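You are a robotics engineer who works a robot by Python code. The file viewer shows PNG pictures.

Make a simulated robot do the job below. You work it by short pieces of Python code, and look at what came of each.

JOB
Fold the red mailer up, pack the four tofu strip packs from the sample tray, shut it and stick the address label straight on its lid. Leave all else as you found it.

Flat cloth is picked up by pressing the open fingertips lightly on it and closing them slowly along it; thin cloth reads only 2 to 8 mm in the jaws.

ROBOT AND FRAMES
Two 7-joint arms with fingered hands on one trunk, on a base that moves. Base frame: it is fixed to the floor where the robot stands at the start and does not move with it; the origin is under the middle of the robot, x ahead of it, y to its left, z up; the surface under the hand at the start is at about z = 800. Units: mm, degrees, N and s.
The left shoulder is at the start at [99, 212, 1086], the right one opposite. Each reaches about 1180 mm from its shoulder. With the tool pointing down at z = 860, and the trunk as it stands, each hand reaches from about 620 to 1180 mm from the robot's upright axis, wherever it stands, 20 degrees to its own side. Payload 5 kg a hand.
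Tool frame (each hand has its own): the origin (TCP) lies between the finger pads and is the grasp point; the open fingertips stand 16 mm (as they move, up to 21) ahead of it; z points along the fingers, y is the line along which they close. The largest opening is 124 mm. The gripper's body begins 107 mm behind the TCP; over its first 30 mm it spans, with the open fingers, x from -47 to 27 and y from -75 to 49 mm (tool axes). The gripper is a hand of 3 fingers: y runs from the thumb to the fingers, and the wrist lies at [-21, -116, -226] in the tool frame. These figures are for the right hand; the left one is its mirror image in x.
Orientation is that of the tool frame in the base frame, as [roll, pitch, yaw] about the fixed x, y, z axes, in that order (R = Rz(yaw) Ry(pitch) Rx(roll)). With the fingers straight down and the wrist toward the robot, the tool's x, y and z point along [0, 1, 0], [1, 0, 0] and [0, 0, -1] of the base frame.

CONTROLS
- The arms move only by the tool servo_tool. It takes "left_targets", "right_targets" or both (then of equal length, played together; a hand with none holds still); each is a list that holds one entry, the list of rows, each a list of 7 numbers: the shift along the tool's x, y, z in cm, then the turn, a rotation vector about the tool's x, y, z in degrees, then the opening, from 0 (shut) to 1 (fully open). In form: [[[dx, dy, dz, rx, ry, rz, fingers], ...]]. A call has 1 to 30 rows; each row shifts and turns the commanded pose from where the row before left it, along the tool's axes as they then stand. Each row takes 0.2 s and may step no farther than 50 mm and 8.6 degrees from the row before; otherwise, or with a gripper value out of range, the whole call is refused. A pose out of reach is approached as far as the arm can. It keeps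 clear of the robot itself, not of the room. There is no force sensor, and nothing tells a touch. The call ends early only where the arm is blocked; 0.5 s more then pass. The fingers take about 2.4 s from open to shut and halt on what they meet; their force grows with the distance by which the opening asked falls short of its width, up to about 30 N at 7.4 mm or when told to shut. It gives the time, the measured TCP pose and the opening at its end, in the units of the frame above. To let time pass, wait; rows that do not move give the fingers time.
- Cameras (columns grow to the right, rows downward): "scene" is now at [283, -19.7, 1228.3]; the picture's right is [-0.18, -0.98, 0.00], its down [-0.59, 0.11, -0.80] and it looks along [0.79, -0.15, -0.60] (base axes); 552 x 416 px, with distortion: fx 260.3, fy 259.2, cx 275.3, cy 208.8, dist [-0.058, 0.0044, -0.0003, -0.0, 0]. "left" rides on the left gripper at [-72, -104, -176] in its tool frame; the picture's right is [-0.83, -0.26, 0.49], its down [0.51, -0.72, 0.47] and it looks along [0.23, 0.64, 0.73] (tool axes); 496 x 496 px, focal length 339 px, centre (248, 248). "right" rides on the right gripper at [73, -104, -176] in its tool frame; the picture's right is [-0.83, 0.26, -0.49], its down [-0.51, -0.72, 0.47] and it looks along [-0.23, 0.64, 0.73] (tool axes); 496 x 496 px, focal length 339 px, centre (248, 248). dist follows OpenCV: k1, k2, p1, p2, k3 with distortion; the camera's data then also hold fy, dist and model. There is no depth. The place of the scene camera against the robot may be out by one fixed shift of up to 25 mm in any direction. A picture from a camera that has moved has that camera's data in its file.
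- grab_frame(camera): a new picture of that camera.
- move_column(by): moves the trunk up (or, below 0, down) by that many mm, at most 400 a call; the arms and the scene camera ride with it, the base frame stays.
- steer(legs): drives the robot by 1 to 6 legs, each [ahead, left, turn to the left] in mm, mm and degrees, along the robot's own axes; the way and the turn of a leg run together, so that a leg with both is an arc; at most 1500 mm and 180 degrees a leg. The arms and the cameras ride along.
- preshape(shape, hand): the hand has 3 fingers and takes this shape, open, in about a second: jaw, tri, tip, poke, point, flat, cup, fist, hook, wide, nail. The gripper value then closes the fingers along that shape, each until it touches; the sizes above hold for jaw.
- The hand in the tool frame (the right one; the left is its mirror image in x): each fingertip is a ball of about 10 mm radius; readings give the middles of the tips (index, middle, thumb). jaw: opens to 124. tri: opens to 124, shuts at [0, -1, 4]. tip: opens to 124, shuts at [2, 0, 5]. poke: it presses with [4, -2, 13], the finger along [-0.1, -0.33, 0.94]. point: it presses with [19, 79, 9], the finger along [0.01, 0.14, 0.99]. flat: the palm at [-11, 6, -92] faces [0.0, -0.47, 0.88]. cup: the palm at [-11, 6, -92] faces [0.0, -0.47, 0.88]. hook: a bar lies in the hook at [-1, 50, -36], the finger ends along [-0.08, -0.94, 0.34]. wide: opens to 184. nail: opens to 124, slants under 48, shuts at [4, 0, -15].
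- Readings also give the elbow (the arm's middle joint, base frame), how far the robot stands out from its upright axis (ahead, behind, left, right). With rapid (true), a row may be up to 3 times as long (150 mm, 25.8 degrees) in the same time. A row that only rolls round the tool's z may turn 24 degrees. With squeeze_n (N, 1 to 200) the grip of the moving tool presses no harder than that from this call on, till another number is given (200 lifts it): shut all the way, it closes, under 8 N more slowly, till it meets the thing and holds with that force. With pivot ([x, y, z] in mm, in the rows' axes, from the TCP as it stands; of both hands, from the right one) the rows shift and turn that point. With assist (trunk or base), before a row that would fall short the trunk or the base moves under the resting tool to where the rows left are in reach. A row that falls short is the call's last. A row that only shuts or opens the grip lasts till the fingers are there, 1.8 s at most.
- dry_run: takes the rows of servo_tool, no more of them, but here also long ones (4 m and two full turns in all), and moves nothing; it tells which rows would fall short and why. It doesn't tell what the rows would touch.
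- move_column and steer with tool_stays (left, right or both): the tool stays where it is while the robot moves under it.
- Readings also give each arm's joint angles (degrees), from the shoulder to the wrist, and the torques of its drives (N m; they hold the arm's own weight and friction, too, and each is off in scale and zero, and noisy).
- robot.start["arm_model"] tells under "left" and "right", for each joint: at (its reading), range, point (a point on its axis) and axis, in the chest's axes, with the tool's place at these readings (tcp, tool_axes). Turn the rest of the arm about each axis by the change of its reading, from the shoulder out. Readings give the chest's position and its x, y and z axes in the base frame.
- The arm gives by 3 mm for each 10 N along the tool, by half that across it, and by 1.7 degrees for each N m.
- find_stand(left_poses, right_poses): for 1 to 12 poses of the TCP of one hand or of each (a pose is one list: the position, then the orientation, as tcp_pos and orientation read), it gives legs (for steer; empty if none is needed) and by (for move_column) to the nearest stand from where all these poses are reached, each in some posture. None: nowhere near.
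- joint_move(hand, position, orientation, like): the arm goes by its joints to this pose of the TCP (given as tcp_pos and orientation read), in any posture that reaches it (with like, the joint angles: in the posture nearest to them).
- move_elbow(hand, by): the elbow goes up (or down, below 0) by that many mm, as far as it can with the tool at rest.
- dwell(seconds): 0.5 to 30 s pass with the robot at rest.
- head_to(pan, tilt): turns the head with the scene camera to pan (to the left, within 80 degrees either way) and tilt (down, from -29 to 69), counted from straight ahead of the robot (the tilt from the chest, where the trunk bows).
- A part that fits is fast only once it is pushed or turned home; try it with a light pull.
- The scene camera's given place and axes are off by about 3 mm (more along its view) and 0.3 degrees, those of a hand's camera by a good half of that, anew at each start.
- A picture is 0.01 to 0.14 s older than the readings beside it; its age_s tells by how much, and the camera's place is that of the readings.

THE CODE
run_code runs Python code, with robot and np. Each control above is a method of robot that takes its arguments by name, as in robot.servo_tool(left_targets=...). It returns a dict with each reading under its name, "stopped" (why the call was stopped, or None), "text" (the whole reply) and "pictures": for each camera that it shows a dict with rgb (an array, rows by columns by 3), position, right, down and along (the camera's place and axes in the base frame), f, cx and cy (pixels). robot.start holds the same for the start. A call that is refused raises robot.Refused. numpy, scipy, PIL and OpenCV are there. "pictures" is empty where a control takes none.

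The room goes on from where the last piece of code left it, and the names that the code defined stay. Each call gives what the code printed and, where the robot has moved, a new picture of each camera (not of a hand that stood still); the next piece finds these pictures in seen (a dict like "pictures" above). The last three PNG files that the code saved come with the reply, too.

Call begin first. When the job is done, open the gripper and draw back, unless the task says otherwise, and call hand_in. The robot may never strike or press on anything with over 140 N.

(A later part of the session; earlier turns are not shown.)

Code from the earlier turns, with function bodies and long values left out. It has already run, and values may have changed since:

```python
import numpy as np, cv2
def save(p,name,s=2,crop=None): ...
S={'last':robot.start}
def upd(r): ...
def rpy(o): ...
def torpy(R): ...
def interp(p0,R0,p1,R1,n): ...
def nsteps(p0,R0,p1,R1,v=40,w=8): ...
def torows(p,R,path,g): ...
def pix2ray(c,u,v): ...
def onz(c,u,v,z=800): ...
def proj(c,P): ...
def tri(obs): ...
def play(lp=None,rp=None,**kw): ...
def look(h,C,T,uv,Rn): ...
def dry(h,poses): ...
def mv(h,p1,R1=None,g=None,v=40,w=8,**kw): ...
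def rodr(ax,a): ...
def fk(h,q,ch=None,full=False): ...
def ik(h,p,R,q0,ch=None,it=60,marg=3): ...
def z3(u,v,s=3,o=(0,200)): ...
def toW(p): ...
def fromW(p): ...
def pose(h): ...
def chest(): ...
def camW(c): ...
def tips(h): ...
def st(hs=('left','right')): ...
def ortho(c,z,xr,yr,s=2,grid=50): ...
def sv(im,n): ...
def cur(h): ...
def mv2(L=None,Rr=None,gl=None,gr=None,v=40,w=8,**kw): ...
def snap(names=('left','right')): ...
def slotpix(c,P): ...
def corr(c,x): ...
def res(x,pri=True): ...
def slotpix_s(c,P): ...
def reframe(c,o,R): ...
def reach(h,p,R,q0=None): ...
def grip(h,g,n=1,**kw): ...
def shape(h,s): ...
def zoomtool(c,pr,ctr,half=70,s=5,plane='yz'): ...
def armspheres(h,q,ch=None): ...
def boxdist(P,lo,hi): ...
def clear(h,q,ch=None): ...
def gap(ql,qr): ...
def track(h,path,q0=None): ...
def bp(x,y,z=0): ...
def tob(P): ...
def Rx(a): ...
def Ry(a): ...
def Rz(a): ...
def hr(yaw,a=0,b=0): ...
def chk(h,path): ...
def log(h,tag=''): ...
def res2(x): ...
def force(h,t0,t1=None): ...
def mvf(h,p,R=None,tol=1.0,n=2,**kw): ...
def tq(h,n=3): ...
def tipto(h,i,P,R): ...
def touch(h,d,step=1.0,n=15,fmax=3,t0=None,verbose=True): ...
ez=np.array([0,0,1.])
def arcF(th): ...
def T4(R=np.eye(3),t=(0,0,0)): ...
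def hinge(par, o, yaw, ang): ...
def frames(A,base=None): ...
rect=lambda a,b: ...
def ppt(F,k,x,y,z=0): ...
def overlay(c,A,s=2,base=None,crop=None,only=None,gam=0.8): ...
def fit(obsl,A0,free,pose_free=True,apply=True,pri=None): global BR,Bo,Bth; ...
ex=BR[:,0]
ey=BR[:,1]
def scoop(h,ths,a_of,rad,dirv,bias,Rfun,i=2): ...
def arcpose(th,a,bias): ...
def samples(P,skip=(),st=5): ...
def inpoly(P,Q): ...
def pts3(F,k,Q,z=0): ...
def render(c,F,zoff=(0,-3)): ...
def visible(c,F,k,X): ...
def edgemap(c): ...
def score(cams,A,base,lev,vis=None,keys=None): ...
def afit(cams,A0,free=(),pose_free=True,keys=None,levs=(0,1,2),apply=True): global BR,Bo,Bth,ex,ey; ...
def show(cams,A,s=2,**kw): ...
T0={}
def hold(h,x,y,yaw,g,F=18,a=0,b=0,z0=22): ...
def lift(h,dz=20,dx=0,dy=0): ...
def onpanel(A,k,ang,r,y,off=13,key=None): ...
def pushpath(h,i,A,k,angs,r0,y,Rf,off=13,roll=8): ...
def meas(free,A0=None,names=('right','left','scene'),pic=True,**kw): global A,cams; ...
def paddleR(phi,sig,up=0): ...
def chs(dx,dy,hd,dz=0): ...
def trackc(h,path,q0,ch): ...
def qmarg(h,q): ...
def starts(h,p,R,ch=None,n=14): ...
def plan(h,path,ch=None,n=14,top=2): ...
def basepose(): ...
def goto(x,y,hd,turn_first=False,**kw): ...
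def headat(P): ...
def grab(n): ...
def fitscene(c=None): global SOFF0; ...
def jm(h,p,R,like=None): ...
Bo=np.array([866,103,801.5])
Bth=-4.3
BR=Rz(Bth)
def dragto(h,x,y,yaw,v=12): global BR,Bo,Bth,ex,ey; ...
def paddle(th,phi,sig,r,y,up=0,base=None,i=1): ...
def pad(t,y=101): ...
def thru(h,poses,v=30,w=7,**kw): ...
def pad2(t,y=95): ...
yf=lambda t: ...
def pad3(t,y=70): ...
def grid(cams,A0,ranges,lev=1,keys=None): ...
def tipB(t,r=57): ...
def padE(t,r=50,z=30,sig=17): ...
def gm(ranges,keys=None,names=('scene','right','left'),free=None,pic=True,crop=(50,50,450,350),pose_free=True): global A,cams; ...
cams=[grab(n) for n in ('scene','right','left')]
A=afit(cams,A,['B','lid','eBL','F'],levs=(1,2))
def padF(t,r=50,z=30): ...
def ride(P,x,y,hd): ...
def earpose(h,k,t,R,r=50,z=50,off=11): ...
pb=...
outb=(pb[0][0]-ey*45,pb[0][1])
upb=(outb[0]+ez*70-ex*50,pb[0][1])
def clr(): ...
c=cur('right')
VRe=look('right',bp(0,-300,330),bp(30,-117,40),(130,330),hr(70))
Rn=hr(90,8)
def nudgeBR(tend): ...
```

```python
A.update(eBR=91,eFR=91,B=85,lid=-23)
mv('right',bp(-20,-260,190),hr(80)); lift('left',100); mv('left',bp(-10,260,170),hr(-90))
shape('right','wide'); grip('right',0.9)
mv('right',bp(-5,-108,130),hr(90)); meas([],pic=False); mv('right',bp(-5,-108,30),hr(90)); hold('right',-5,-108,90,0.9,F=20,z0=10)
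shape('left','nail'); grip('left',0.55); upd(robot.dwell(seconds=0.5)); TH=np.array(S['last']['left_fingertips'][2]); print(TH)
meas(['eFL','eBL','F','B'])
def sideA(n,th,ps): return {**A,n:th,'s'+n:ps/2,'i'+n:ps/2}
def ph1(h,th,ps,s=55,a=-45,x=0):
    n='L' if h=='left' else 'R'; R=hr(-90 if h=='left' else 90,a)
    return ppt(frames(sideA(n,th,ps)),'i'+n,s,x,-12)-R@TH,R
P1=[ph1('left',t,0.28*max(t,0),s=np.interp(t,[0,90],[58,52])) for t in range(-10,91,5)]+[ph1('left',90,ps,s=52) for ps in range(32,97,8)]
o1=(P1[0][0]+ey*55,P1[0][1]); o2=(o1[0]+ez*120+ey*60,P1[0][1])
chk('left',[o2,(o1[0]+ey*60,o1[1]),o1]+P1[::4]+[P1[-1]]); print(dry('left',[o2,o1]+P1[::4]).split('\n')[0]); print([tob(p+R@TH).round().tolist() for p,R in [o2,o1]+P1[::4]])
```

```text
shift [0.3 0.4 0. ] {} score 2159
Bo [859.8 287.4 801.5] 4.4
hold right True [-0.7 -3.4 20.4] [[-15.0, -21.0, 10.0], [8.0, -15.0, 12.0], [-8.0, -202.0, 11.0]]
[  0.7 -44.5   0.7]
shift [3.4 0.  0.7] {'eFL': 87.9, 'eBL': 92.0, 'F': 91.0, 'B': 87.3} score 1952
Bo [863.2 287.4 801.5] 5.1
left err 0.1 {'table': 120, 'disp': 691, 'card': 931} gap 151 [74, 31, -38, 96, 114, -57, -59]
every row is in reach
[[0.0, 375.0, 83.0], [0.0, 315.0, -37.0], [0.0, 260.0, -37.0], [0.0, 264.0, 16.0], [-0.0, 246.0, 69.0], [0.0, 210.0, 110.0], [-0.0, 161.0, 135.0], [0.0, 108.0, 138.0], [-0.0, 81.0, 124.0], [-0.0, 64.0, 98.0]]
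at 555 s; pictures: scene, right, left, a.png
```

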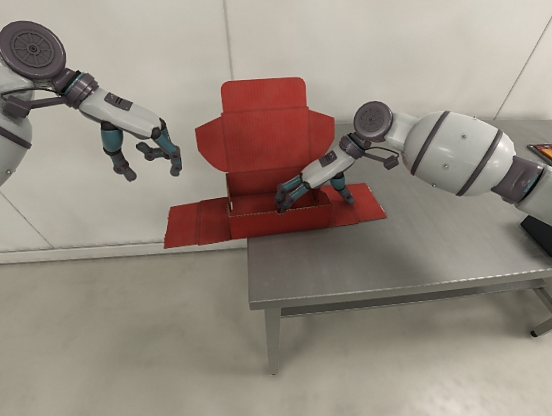

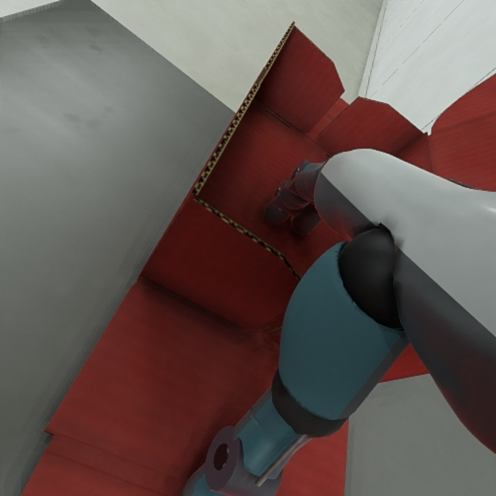

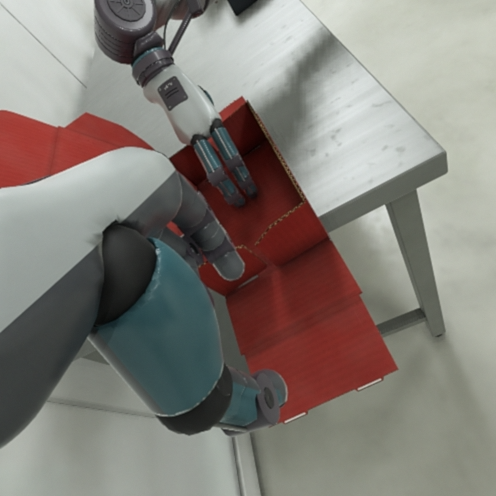

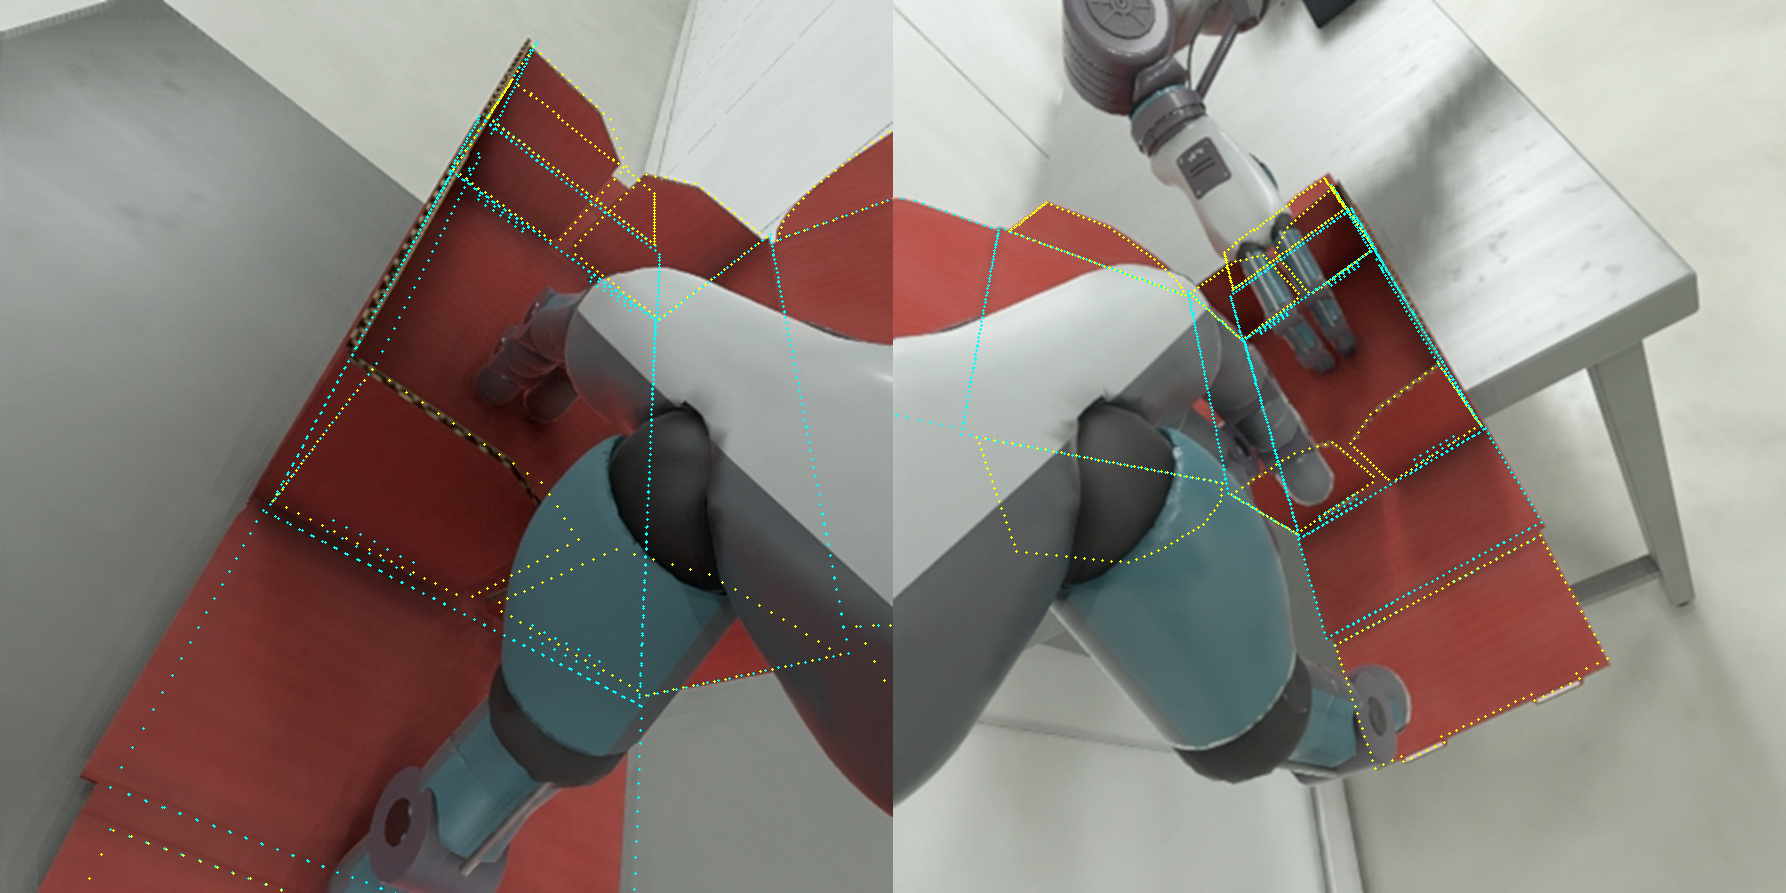

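```python
def setpose(x,y,th):
    global Bo,BR,Bth,ex,ey
    Bo=np.array([x,y,801.5]); Bth=th; BR=Rz(th); ex,ey=BR[:,0],BR[:,1]
setpose(859.8,287.4,4.0); A.update(L=-2,B=85)
A=afit(cams,A,['L'],keys=['L','iL','R','iR'],levs=(1,2))
A=afit(cams,A,['F','B','lid'],pose_free=False,levs=(1,2))
sv(np.hstack([overlay(c,A,1.8) for c in cams[:2]]),'a.png')
```

```text
shift [-0.4  1.8  0. ] {'L': -0.7} score 424
Bo [859.4 289.2 801.5] 4.0
shift [0. 0. 0.] {'F': 93.0, 'B': 86.3, 'lid': -23.3} score 1943
Bo [859.4 289.2 801.5] 4.0
at 555 s; pictures: a.png
```

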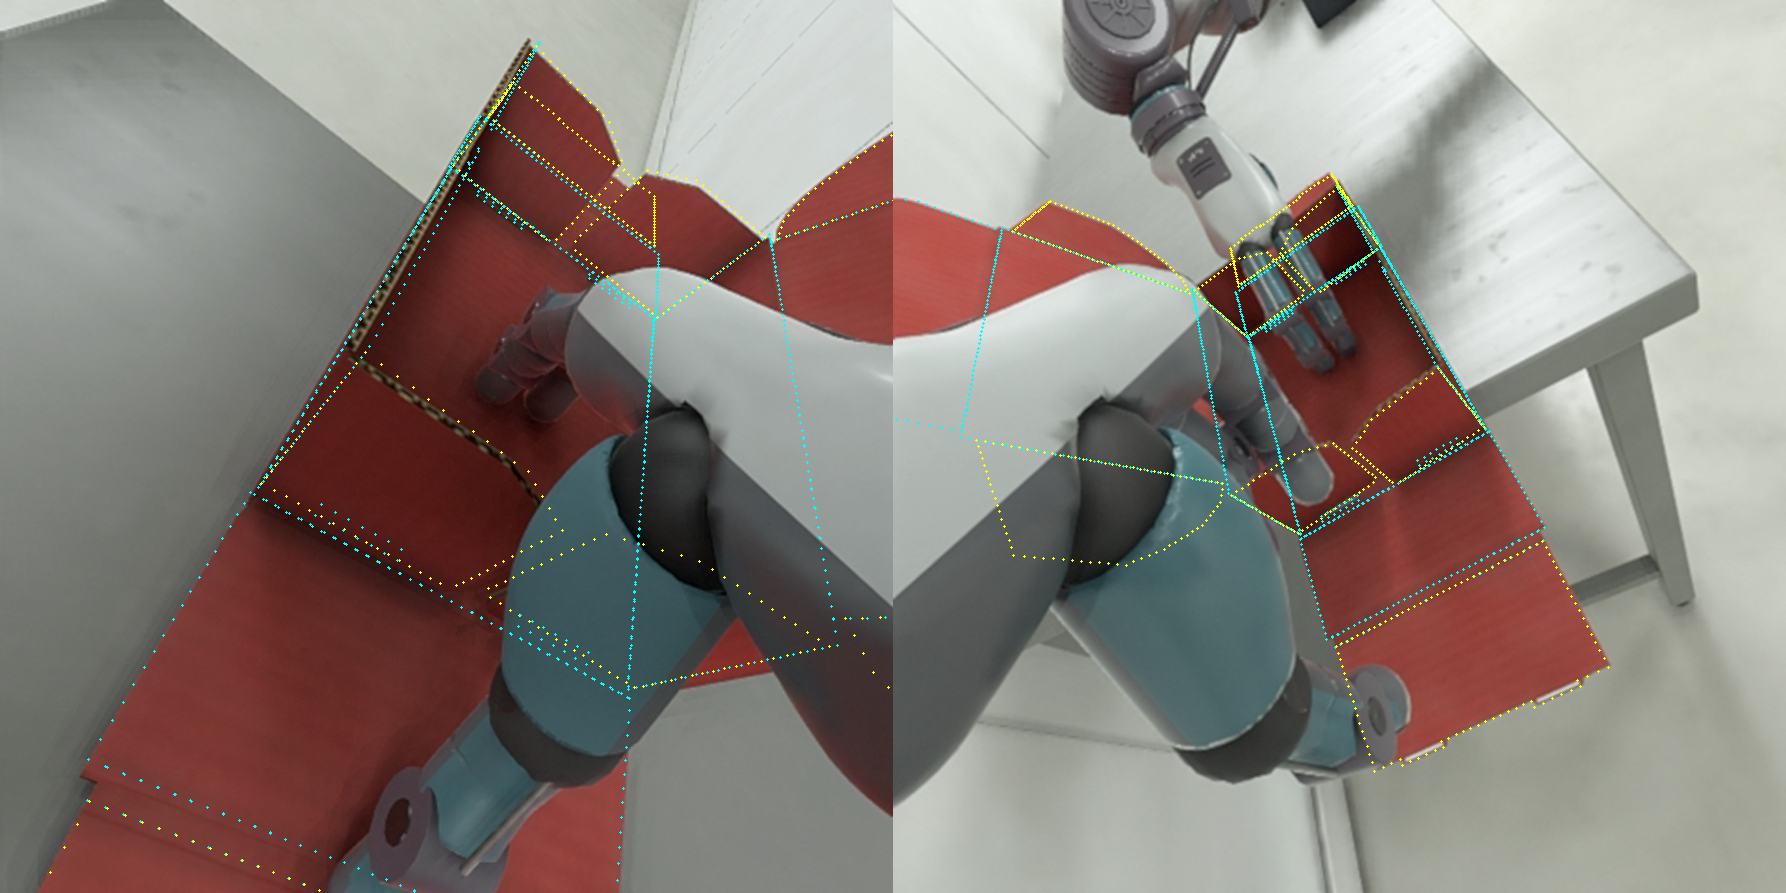

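```python
setpose(859.6,287.3,4.1); A.update(F=91,B=86,L=0)
P1=[ph1('left',t,0.28*max(t,0),s=np.interp(t,[0,90],[58,52])) for t in range(-10,91,5)]+[ph1('left',90,ps,s=52) for ps in range(32,97,8)]
o1=(P1[0][0]+ey*55,P1[0][1]); o2=(o1[0]+ez*120+ey*60,P1[0][1])
thru('left',[o2,(o1[0]+ey*40,o1[1]),o1]); mvf('left',*P1[0],v=20)
play(lp=P1[1:21]); print(tob(tips('left')).round())
def gside(n,ths,pss,names=('scene','right','left'),pic=True,crop=(100,50,500,350)):
    global A,cams
    cams=[grab(k) for k in names]; best=[]
    for t in ths:
        for ps in pss: best.append((round(score(cams,sideA(n,t,ps),None,1,keys=[n,'i'+n])[0]),t,ps))
    best.sort(reverse=True); print(best[:4]); A=sideA(n,*best[0][1:])
    if pic:
        hs=[overlay(c,A,1.8) for c in cams if 'dist' not in c]
        if hs: sv(np.hstack(hs),'a.png')
        if 'dist' in cams[0]: sv(overlay(cams[0],A,3,crop=crop),'b.png')
gside('L',range(78,96,2),range(10,50,4))
```

```text
[[ -0.  42. 199.]
 [ 12. 117. 208.]
 [  3. 104. 145.]]
[(189, 90, 30), (185, 90, 26), (184, 90, 22), (184, 88, 34)]
at 564 s; pictures: scene, left, a.png, b.png
```

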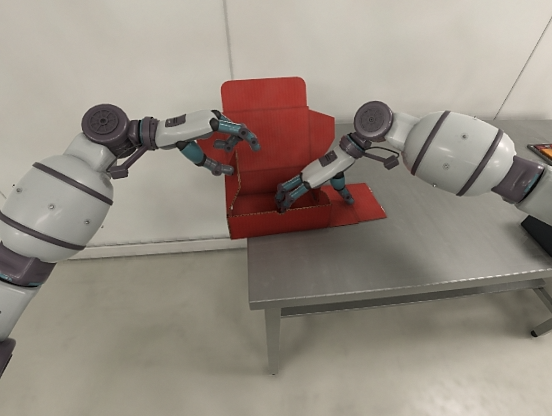

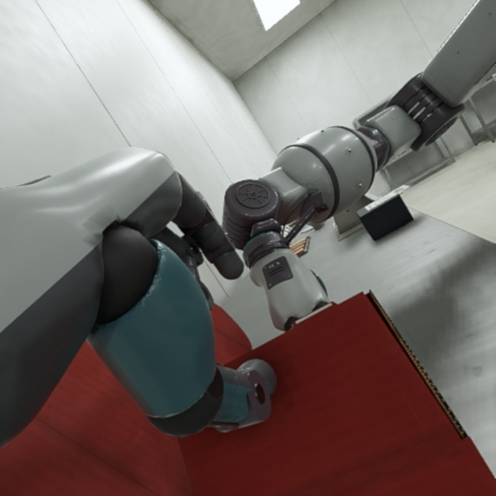

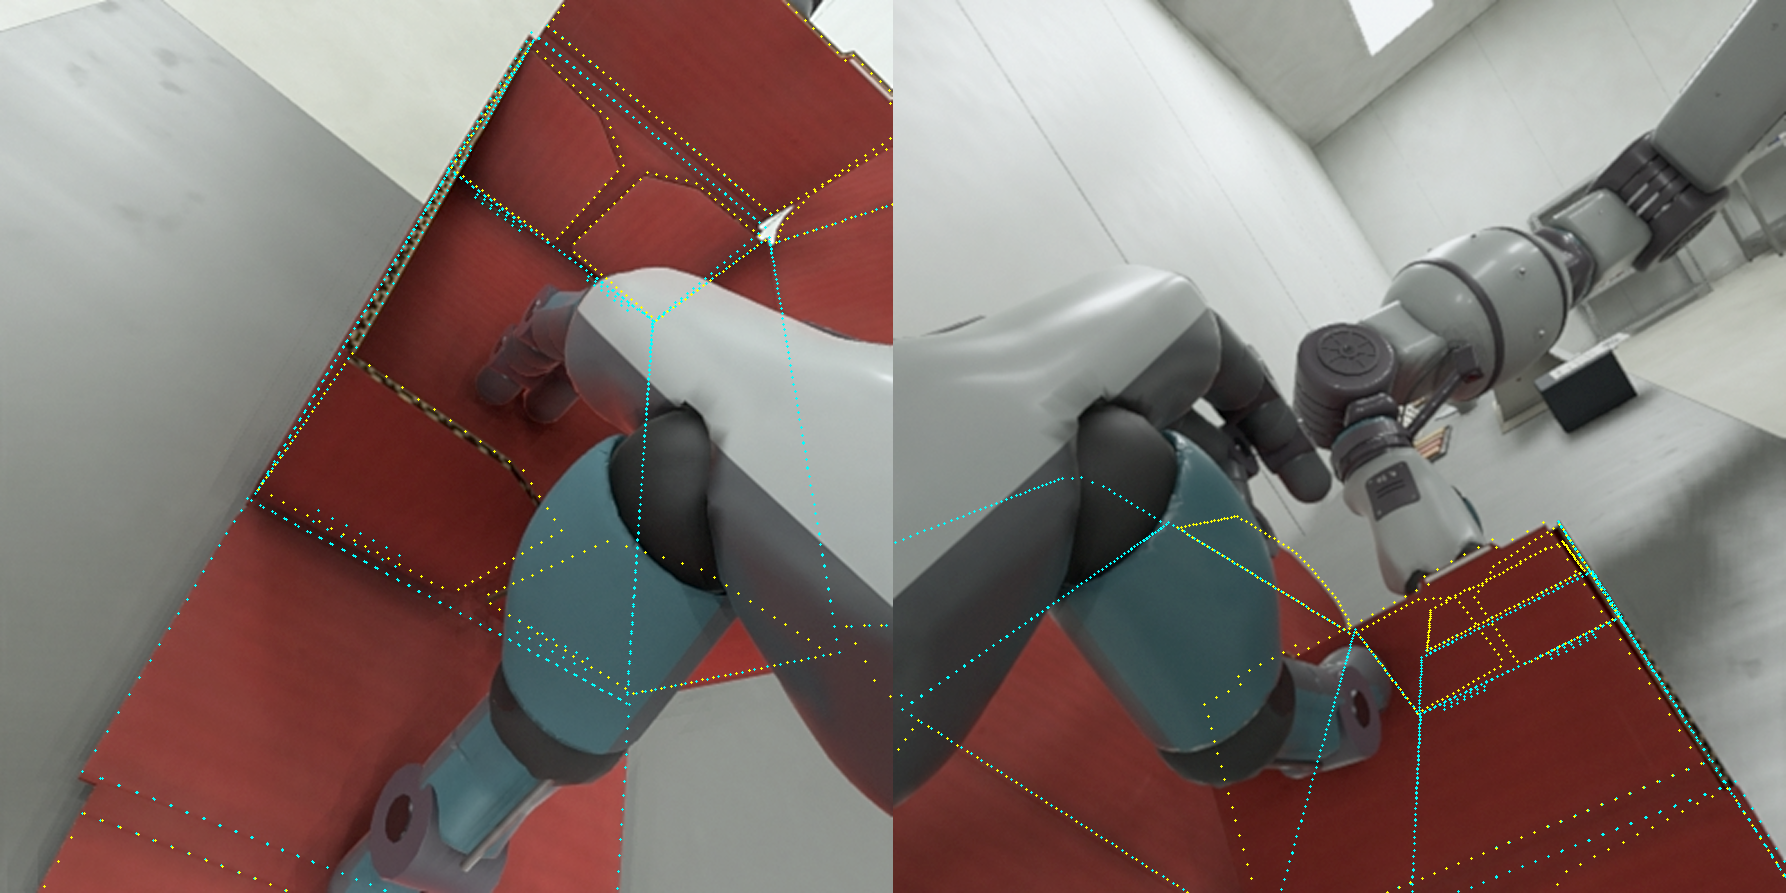

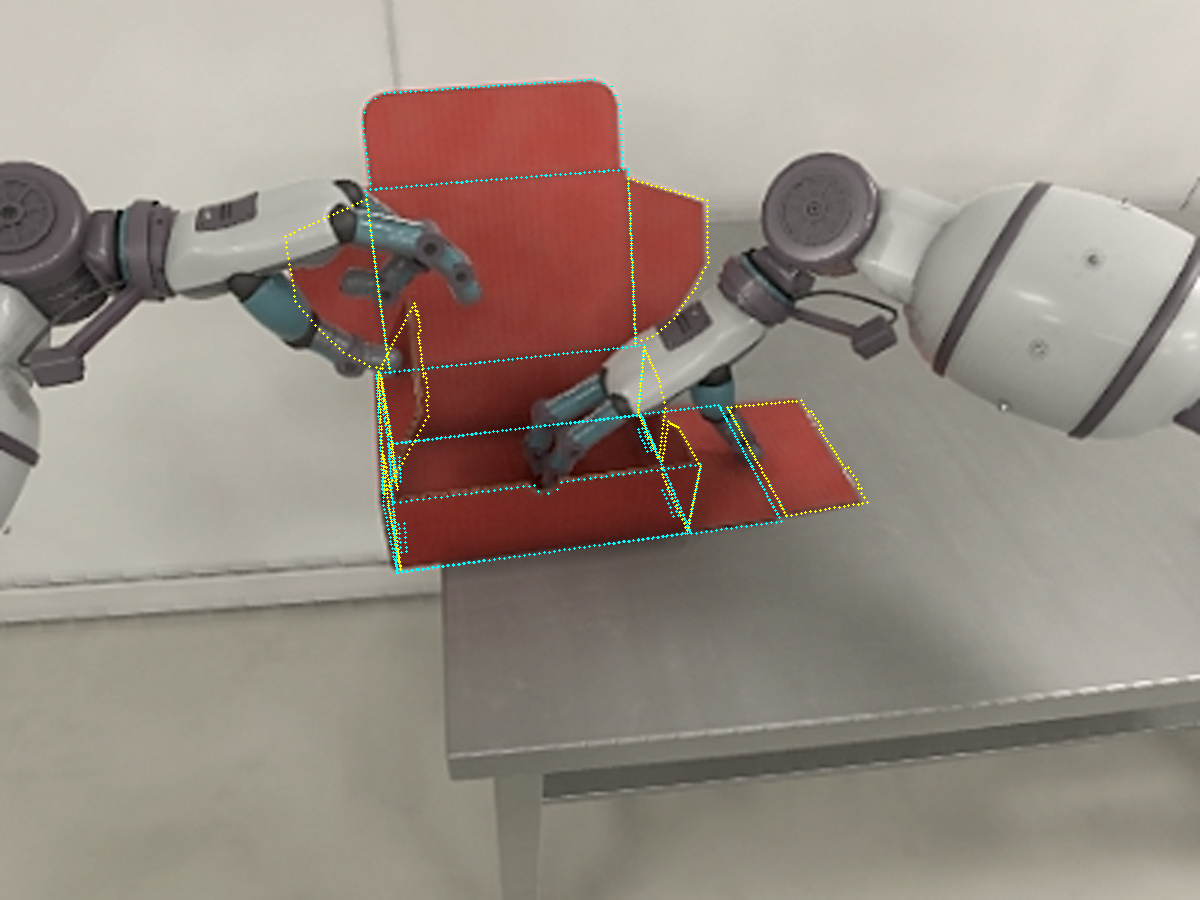

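```python
play(lp=P1[21:-1]); print(tob(tips('left')).round())
gside('L',range(82,96,2),range(70,110,4),pic=False)
save(cams[1],'a.png',4,(180,0,496,260)); sv(overlay(cams[0],A,4,crop=(180,130,380,260)),'b.png'); save(cams[2],'c.png',3,(200,200,496,496))
```

```text
[[ -2.  -1. 159.]
 [ 11.  74. 168.]
 [  1.  60. 105.]]
[(183, 94, 78), (183, 92, 82), (180, 90, 86), (178, 92, 74)]
at 566 s; pictures: scene, left, a.png, b.png, c.png
```

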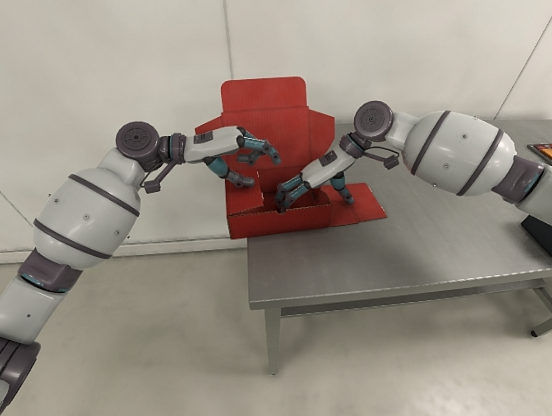

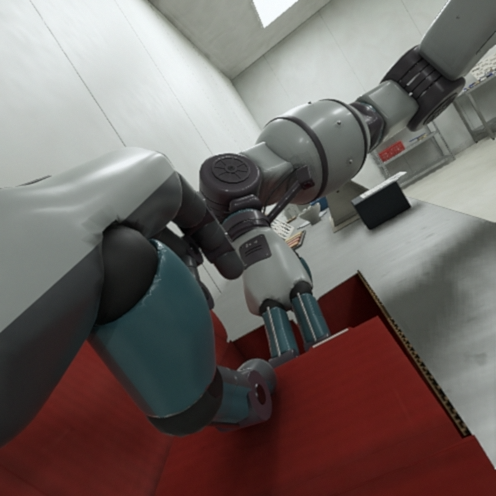

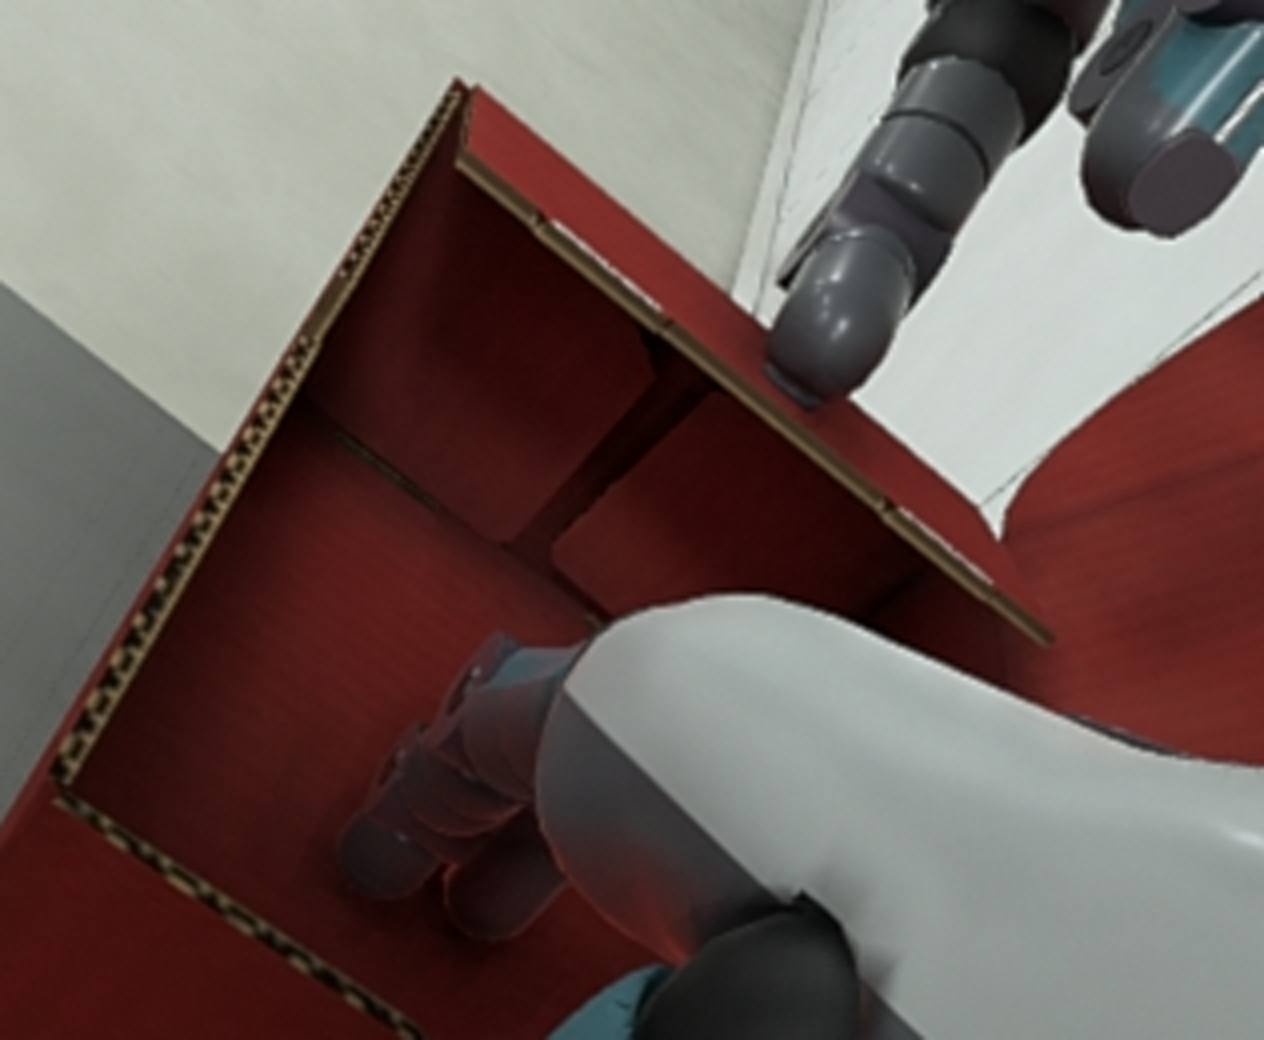

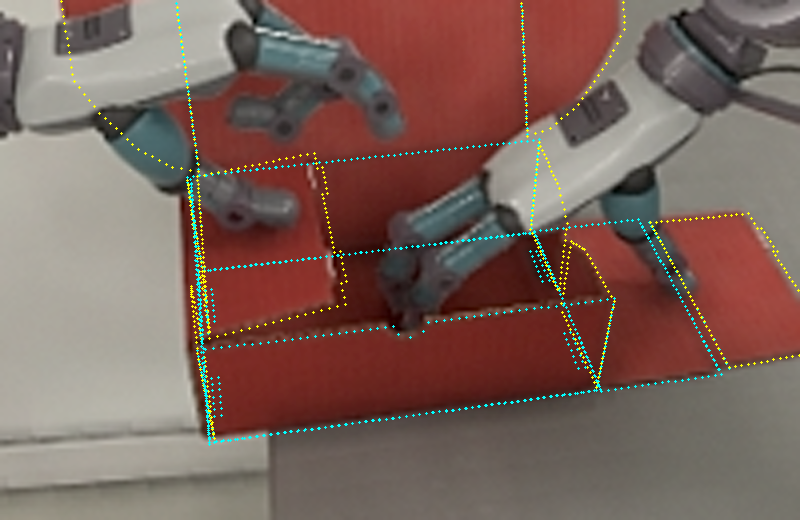

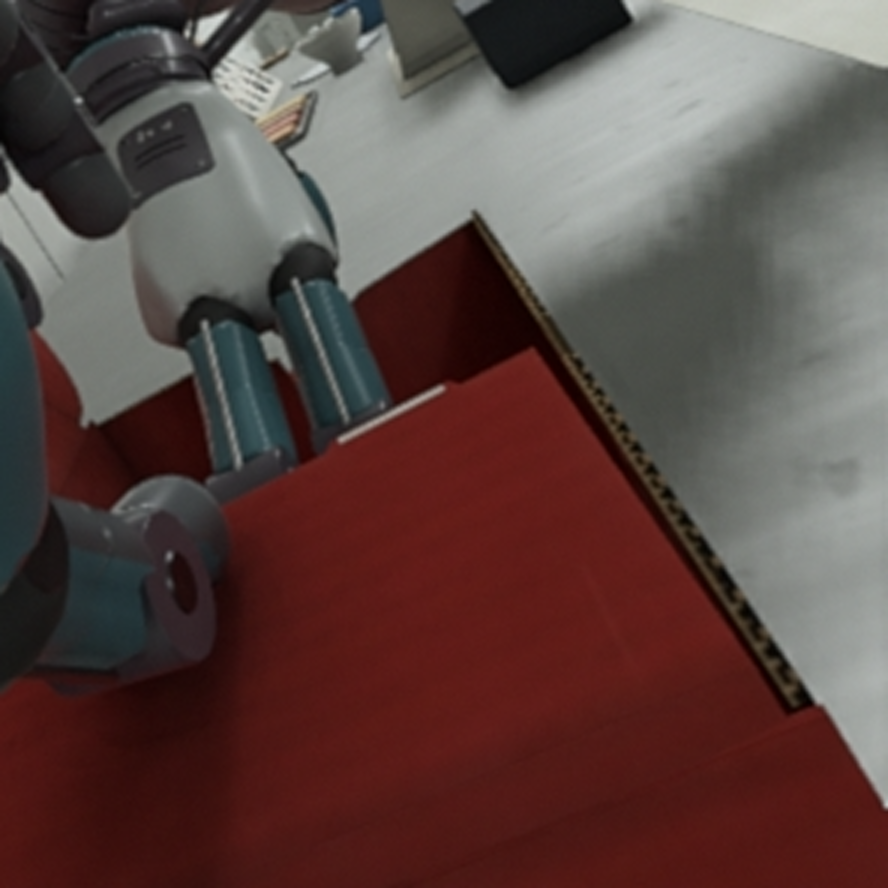

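```python
back=[ph1('left',t,ps,s=52) for t,ps in ((88,80),(82,72),(76,64),(70,56),(64,48),(58,40),(52,32),(46,24),(40,16))]
play(lp=back); c=cur('left'); mv('left',c[0]+ey*70); shape('left','jaw'); grip('left',0.56); upd(robot.dwell(seconds=0.5)); print(S['last']['left_fingertips'])
gside('L',range(44,76,3),range(20,70,4))
```

```text
[[-8.1, 43.8, 4.4], [15.3, 44.2, 3.9], [-0.3, -45.1, 3.7]]
[(228, 62, 40), (219, 62, 36), (216, 74, 52), (216, 65, 36)]
at 573 s; pictures: scene, left, a.png, b.png
```

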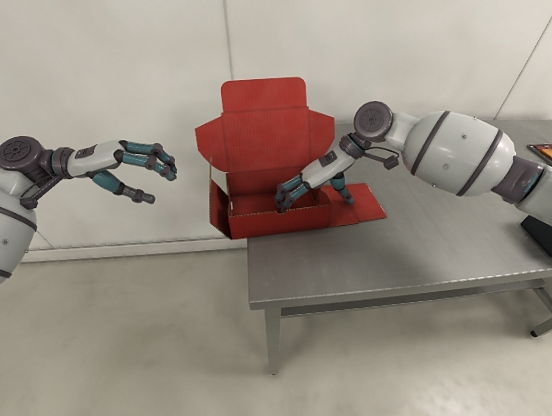

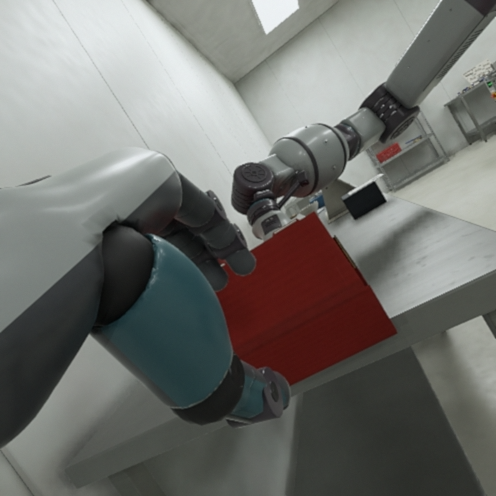

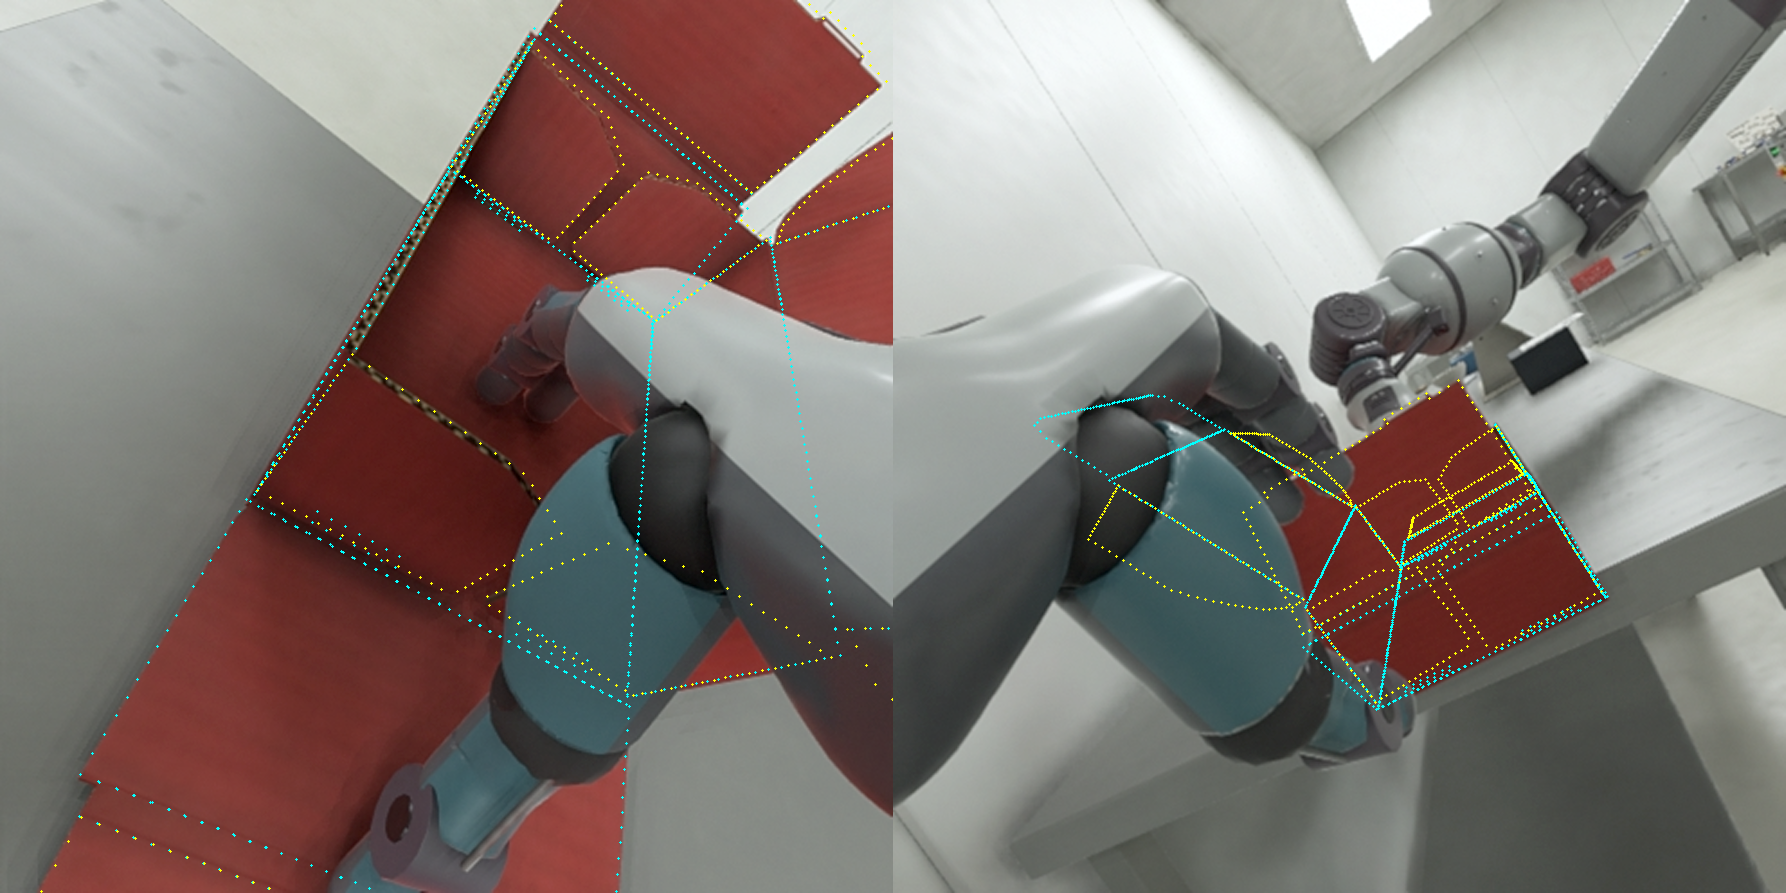

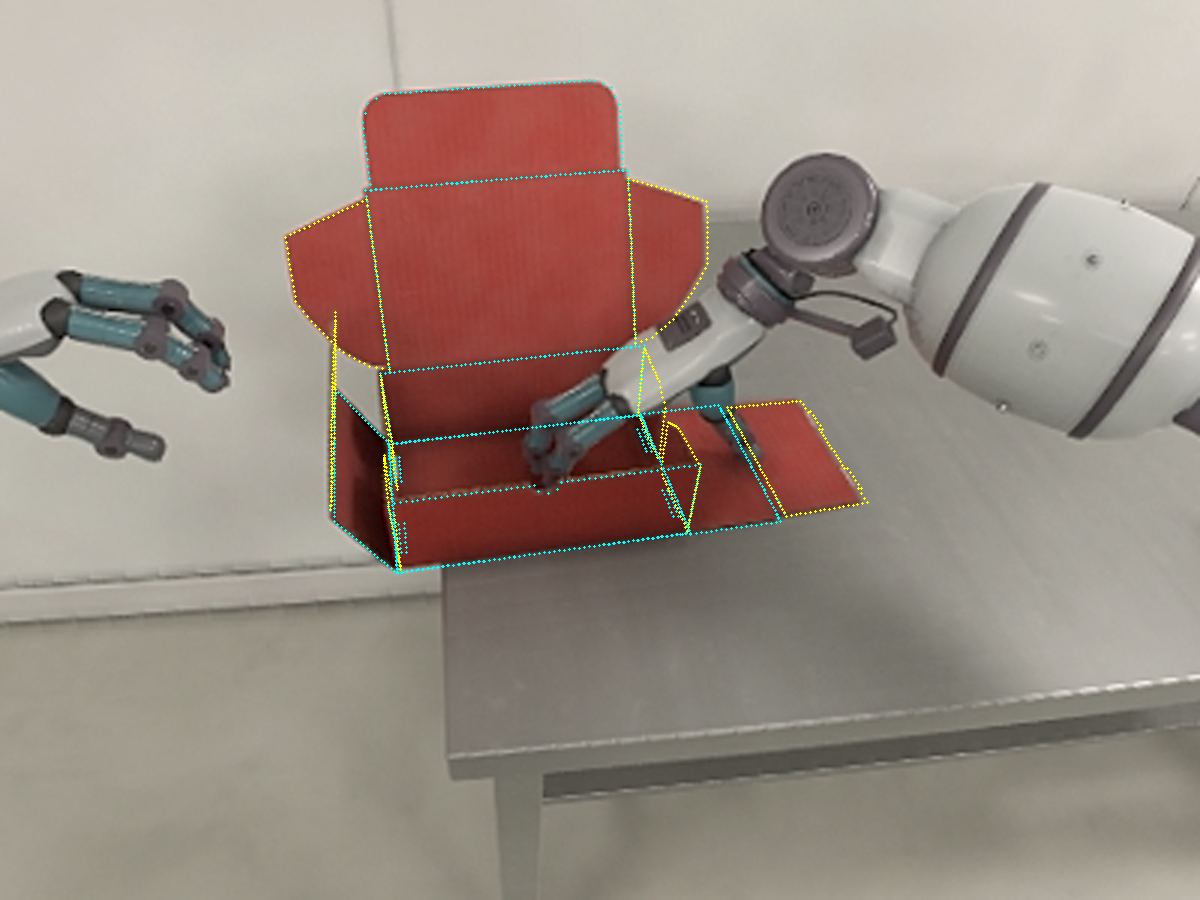

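```python
def ph2(h,th,ps,s,D=None,zt=None,amin=-48,x=0,toff=11.8,foff=11.8):
    n='L' if h=='left' else 'R'; sg=1 if h=='left' else -1
    F=frames(sideA(n,th,ps)); Pf=tob(ppt(F,'i'+n,s,0,-foff)); Pf=np.array([sg*Pf[1],Pf[2]])
    t0=tob(ppt(F,n,0,0,-toff)); t1=tob(ppt(F,n,1,0,-toff)); t0=np.array([sg*t0[1],t0[2]]); u=np.array([sg*t1[1],t1[2]])-t0
    if zt is None:
        b=(Pf-t0)@u; d2=np.sum((Pf-t0)**2)-b*b; r=b-np.sqrt(max(D*D-d2,0))
    else: r=zt
    Pt=t0+u*r; d=Pf-Pt; Dn=D if zt is None else np.linalg.norm(d)
    a=max(-np.degrees(np.arctan2(d[1],-d[0])),amin)
    R=hr(-90*sg,a); g=float(np.clip((Dn-20.3)/124,0,1))
    p=bp(x,sg*Pf[0],Pf[1])-R@np.array([3.5*sg,Dn/2-0.5,4.3])
    return p,R,g,(round(a),round(r),round(Dn))
def roll_path(h,th0,ps0):
    P=[ph2(h,th0+(90-th0)*t,ps0+(72-ps0)*t,54,D=89.7) for t in np.linspace(-0.25,1,9)]
    P+=[ph2(h,90,ps,54,D=89.7) for ps in (79,86,93)]
    P+=[ph2(h,90,ps,s,zt=zt) for ps,s,zt in ((101,53,44),(109,53,43),(117,53,42),(125,52,41),(133,52,40),(141,52,38),(149,52,36))]
    return P
P2=roll_path('left',62,40); print([(e[3],round(e[2],2)) for e in P2])
pre=(P2[0][0]+ey*40,P2[0][1]); chk('left',[pre]+[e[:2] for e in P2[::3]]); print(dry('left',[pre]+[e[:2] for e in P2[::3]]).split('\n')[0])
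def subdiv(P,w=7.5):
    o=[P[0][:3]]
    for a,b in zip(P[:-1],P[1:]):
        n=nsteps(a[0],a[1],b[0],b[1],40,w); o+=[(p,R,a[2]+(b[2]-a[2])*(i+1)/n) for i,(p,R) in enumerate(interp(a[0],a[1],b[0],b[1],n))]
    return o
```

```text
[((-48, 54, 90), 0.56), ((-48, 54, 90), 0.56), ((-48, 54, 90), 0.56), ((-48, 54, 90), 0.56), ((-48, 54, 90), 0.56), ((-48, 53, 90), 0.56), ((-48, 52, 90), 0.56), ((-48, 51, 90), 0.56), ((-45, 50, 90), 0.56), ((-42, 47, 90), 0.56), ((-39, 43, 90), 0.56), ((-37, 39, 90), 0.56), ((-30, 44, 82), 0.5), ((-26, 43, 79), 0.48), ((-21, 42, 75), 0.45), ((-17, 41, 71), 0.41), ((-13, 40, 66), 0.37), ((-10, 38, 61), 0.33), ((-7, 36, 56), 0.29)]
left err 0.1 {'table': 114, 'disp': 688, 'card': 937} gap 123 [88, 37, -54, 98, 92, -72, -41]
every row is in reach
at 573 s; pictures: scene
```

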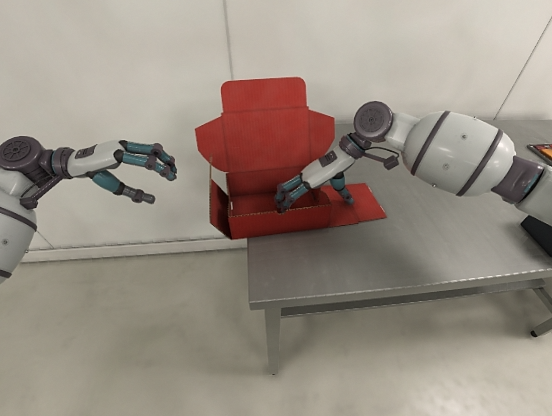

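```python
mv('left',*pre); mvf('left',*P2[0][:2]); Q=subdiv(P2)
play(lp=Q[1:12]); print(tob(tips('left')).round(1)); c1=grab('scene')
play(lp=Q[12:]); print(tob(tips('left')).round(1),S['last']['left_gripper_width'],(force('right',T0['right'])@BR).round(1))
gside('L',range(82,96,2),range(130,170,4),pic=False)
save(cams[1],'a.png',3,(180,0,496,260)); sv(np.hstack([overlay(c1,sideA('L',90,93),4,crop=(180,130,380,260)),overlay(cams[0],A,4,crop=(180,130,380,260))]),'b.png')
```

```text
[[-13.2  63.5  95.2]
 [ 10.9  62.5  95.4]
 [ -4.7 135.1  41.2]]
[[-13.8  74.1  44.4]
 [ 10.4  72.6  44.6]
 [ -3.9 134.7  38.8]] 46.5 [-0.7 -1.4 18.6]
[(172, 94, 158), (172, 94, 154), (172, 94, 150), (170, 94, 146)]
at 580 s; pictures: scene, left, a.png, b.png
```

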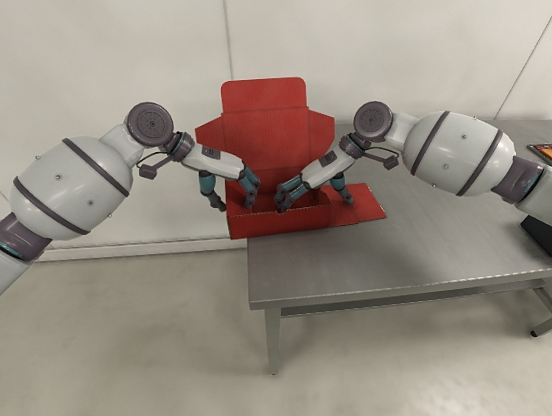

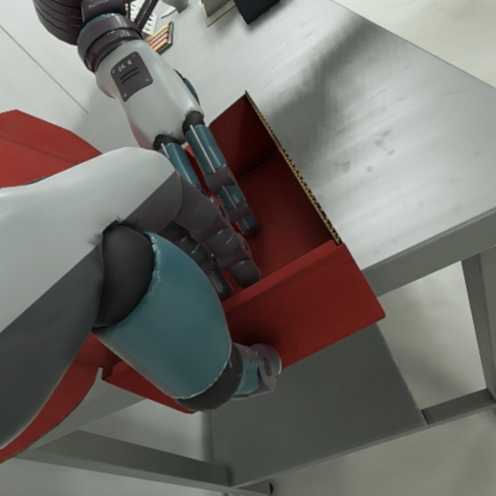

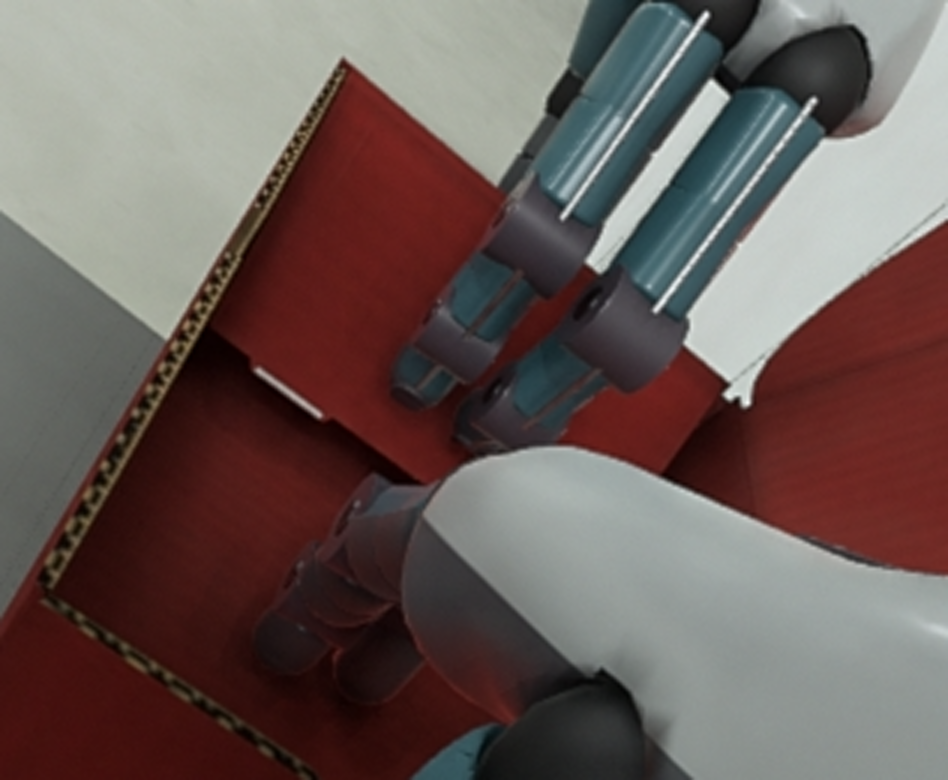

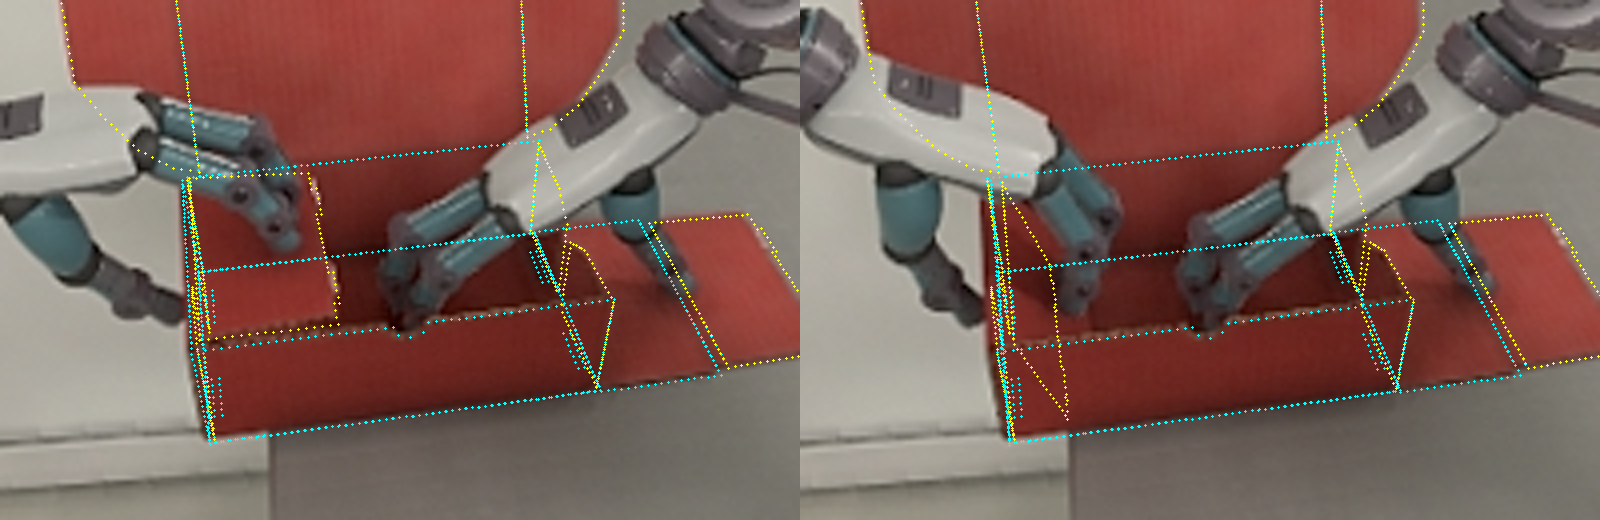

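```python
P3=[P2[-1]]+[ph2('left',90,ps,s,zt=zt,toff=10.5) for ps,s,zt in ((157,52,34),(165,52,32),(172,52,30),(180,52,28))]; print([(e[3],round(e[2],2)) for e in P3])
TL0=np.array(S['last']['left_joint torques'])
ims=[]
for e in subdiv(P3)[1:]:
    play(lp=[e,e]); print(tob(tips('left')).round(1).tolist(),S['last']['left_gripper_width'],(force('right',T0['right'])@BR).round(1))
    ims.append(cv2.resize(grab('right')['rgb'][0:220,220:460],None,fx=2.5,fy=2.5,interpolation=cv2.INTER_CUBIC))
sv((np.hstack(ims[:4])/255.)**0.7*255//1 .__index__() if False else ((np.hstack(ims[:4])/255.)**0.7*255).astype(np.uint8),'a.png')
```

```text
[((-7, 36, 56), 0.29), ((-4, 34, 49), 0.23), ((-1, 32, 42), 0.18), ((0, 30, 36), 0.13), ((2, 28, 29), 0.07)]
[[-14.0, 78.7, 39.1], [10.7, 78.3, 39.3], [-5.8, 132.9, 38.2]] 36.1 [-0.6 -1.9 19.9]
[[-11.9, 90.2, 33.6], [12.9, 88.7, 34.7], [-4.1, 131.0, 35.2]] 29.4 [-0.6 -2.  19.4]
[[-11.4, 91.8, 33.6], [12.7, 91.6, 33.1], [-3.5, 130.5, 34.8]] 24.6 [-0.4 -1.9 19.3]
[[-14.0, 93.5, 32.8], [9.4, 92.9, 33.6], [-6.7, 131.1, 35.5]] 22.9 [-0.3 -0.5 19.5]
at 584 s; pictures: scene, left
```

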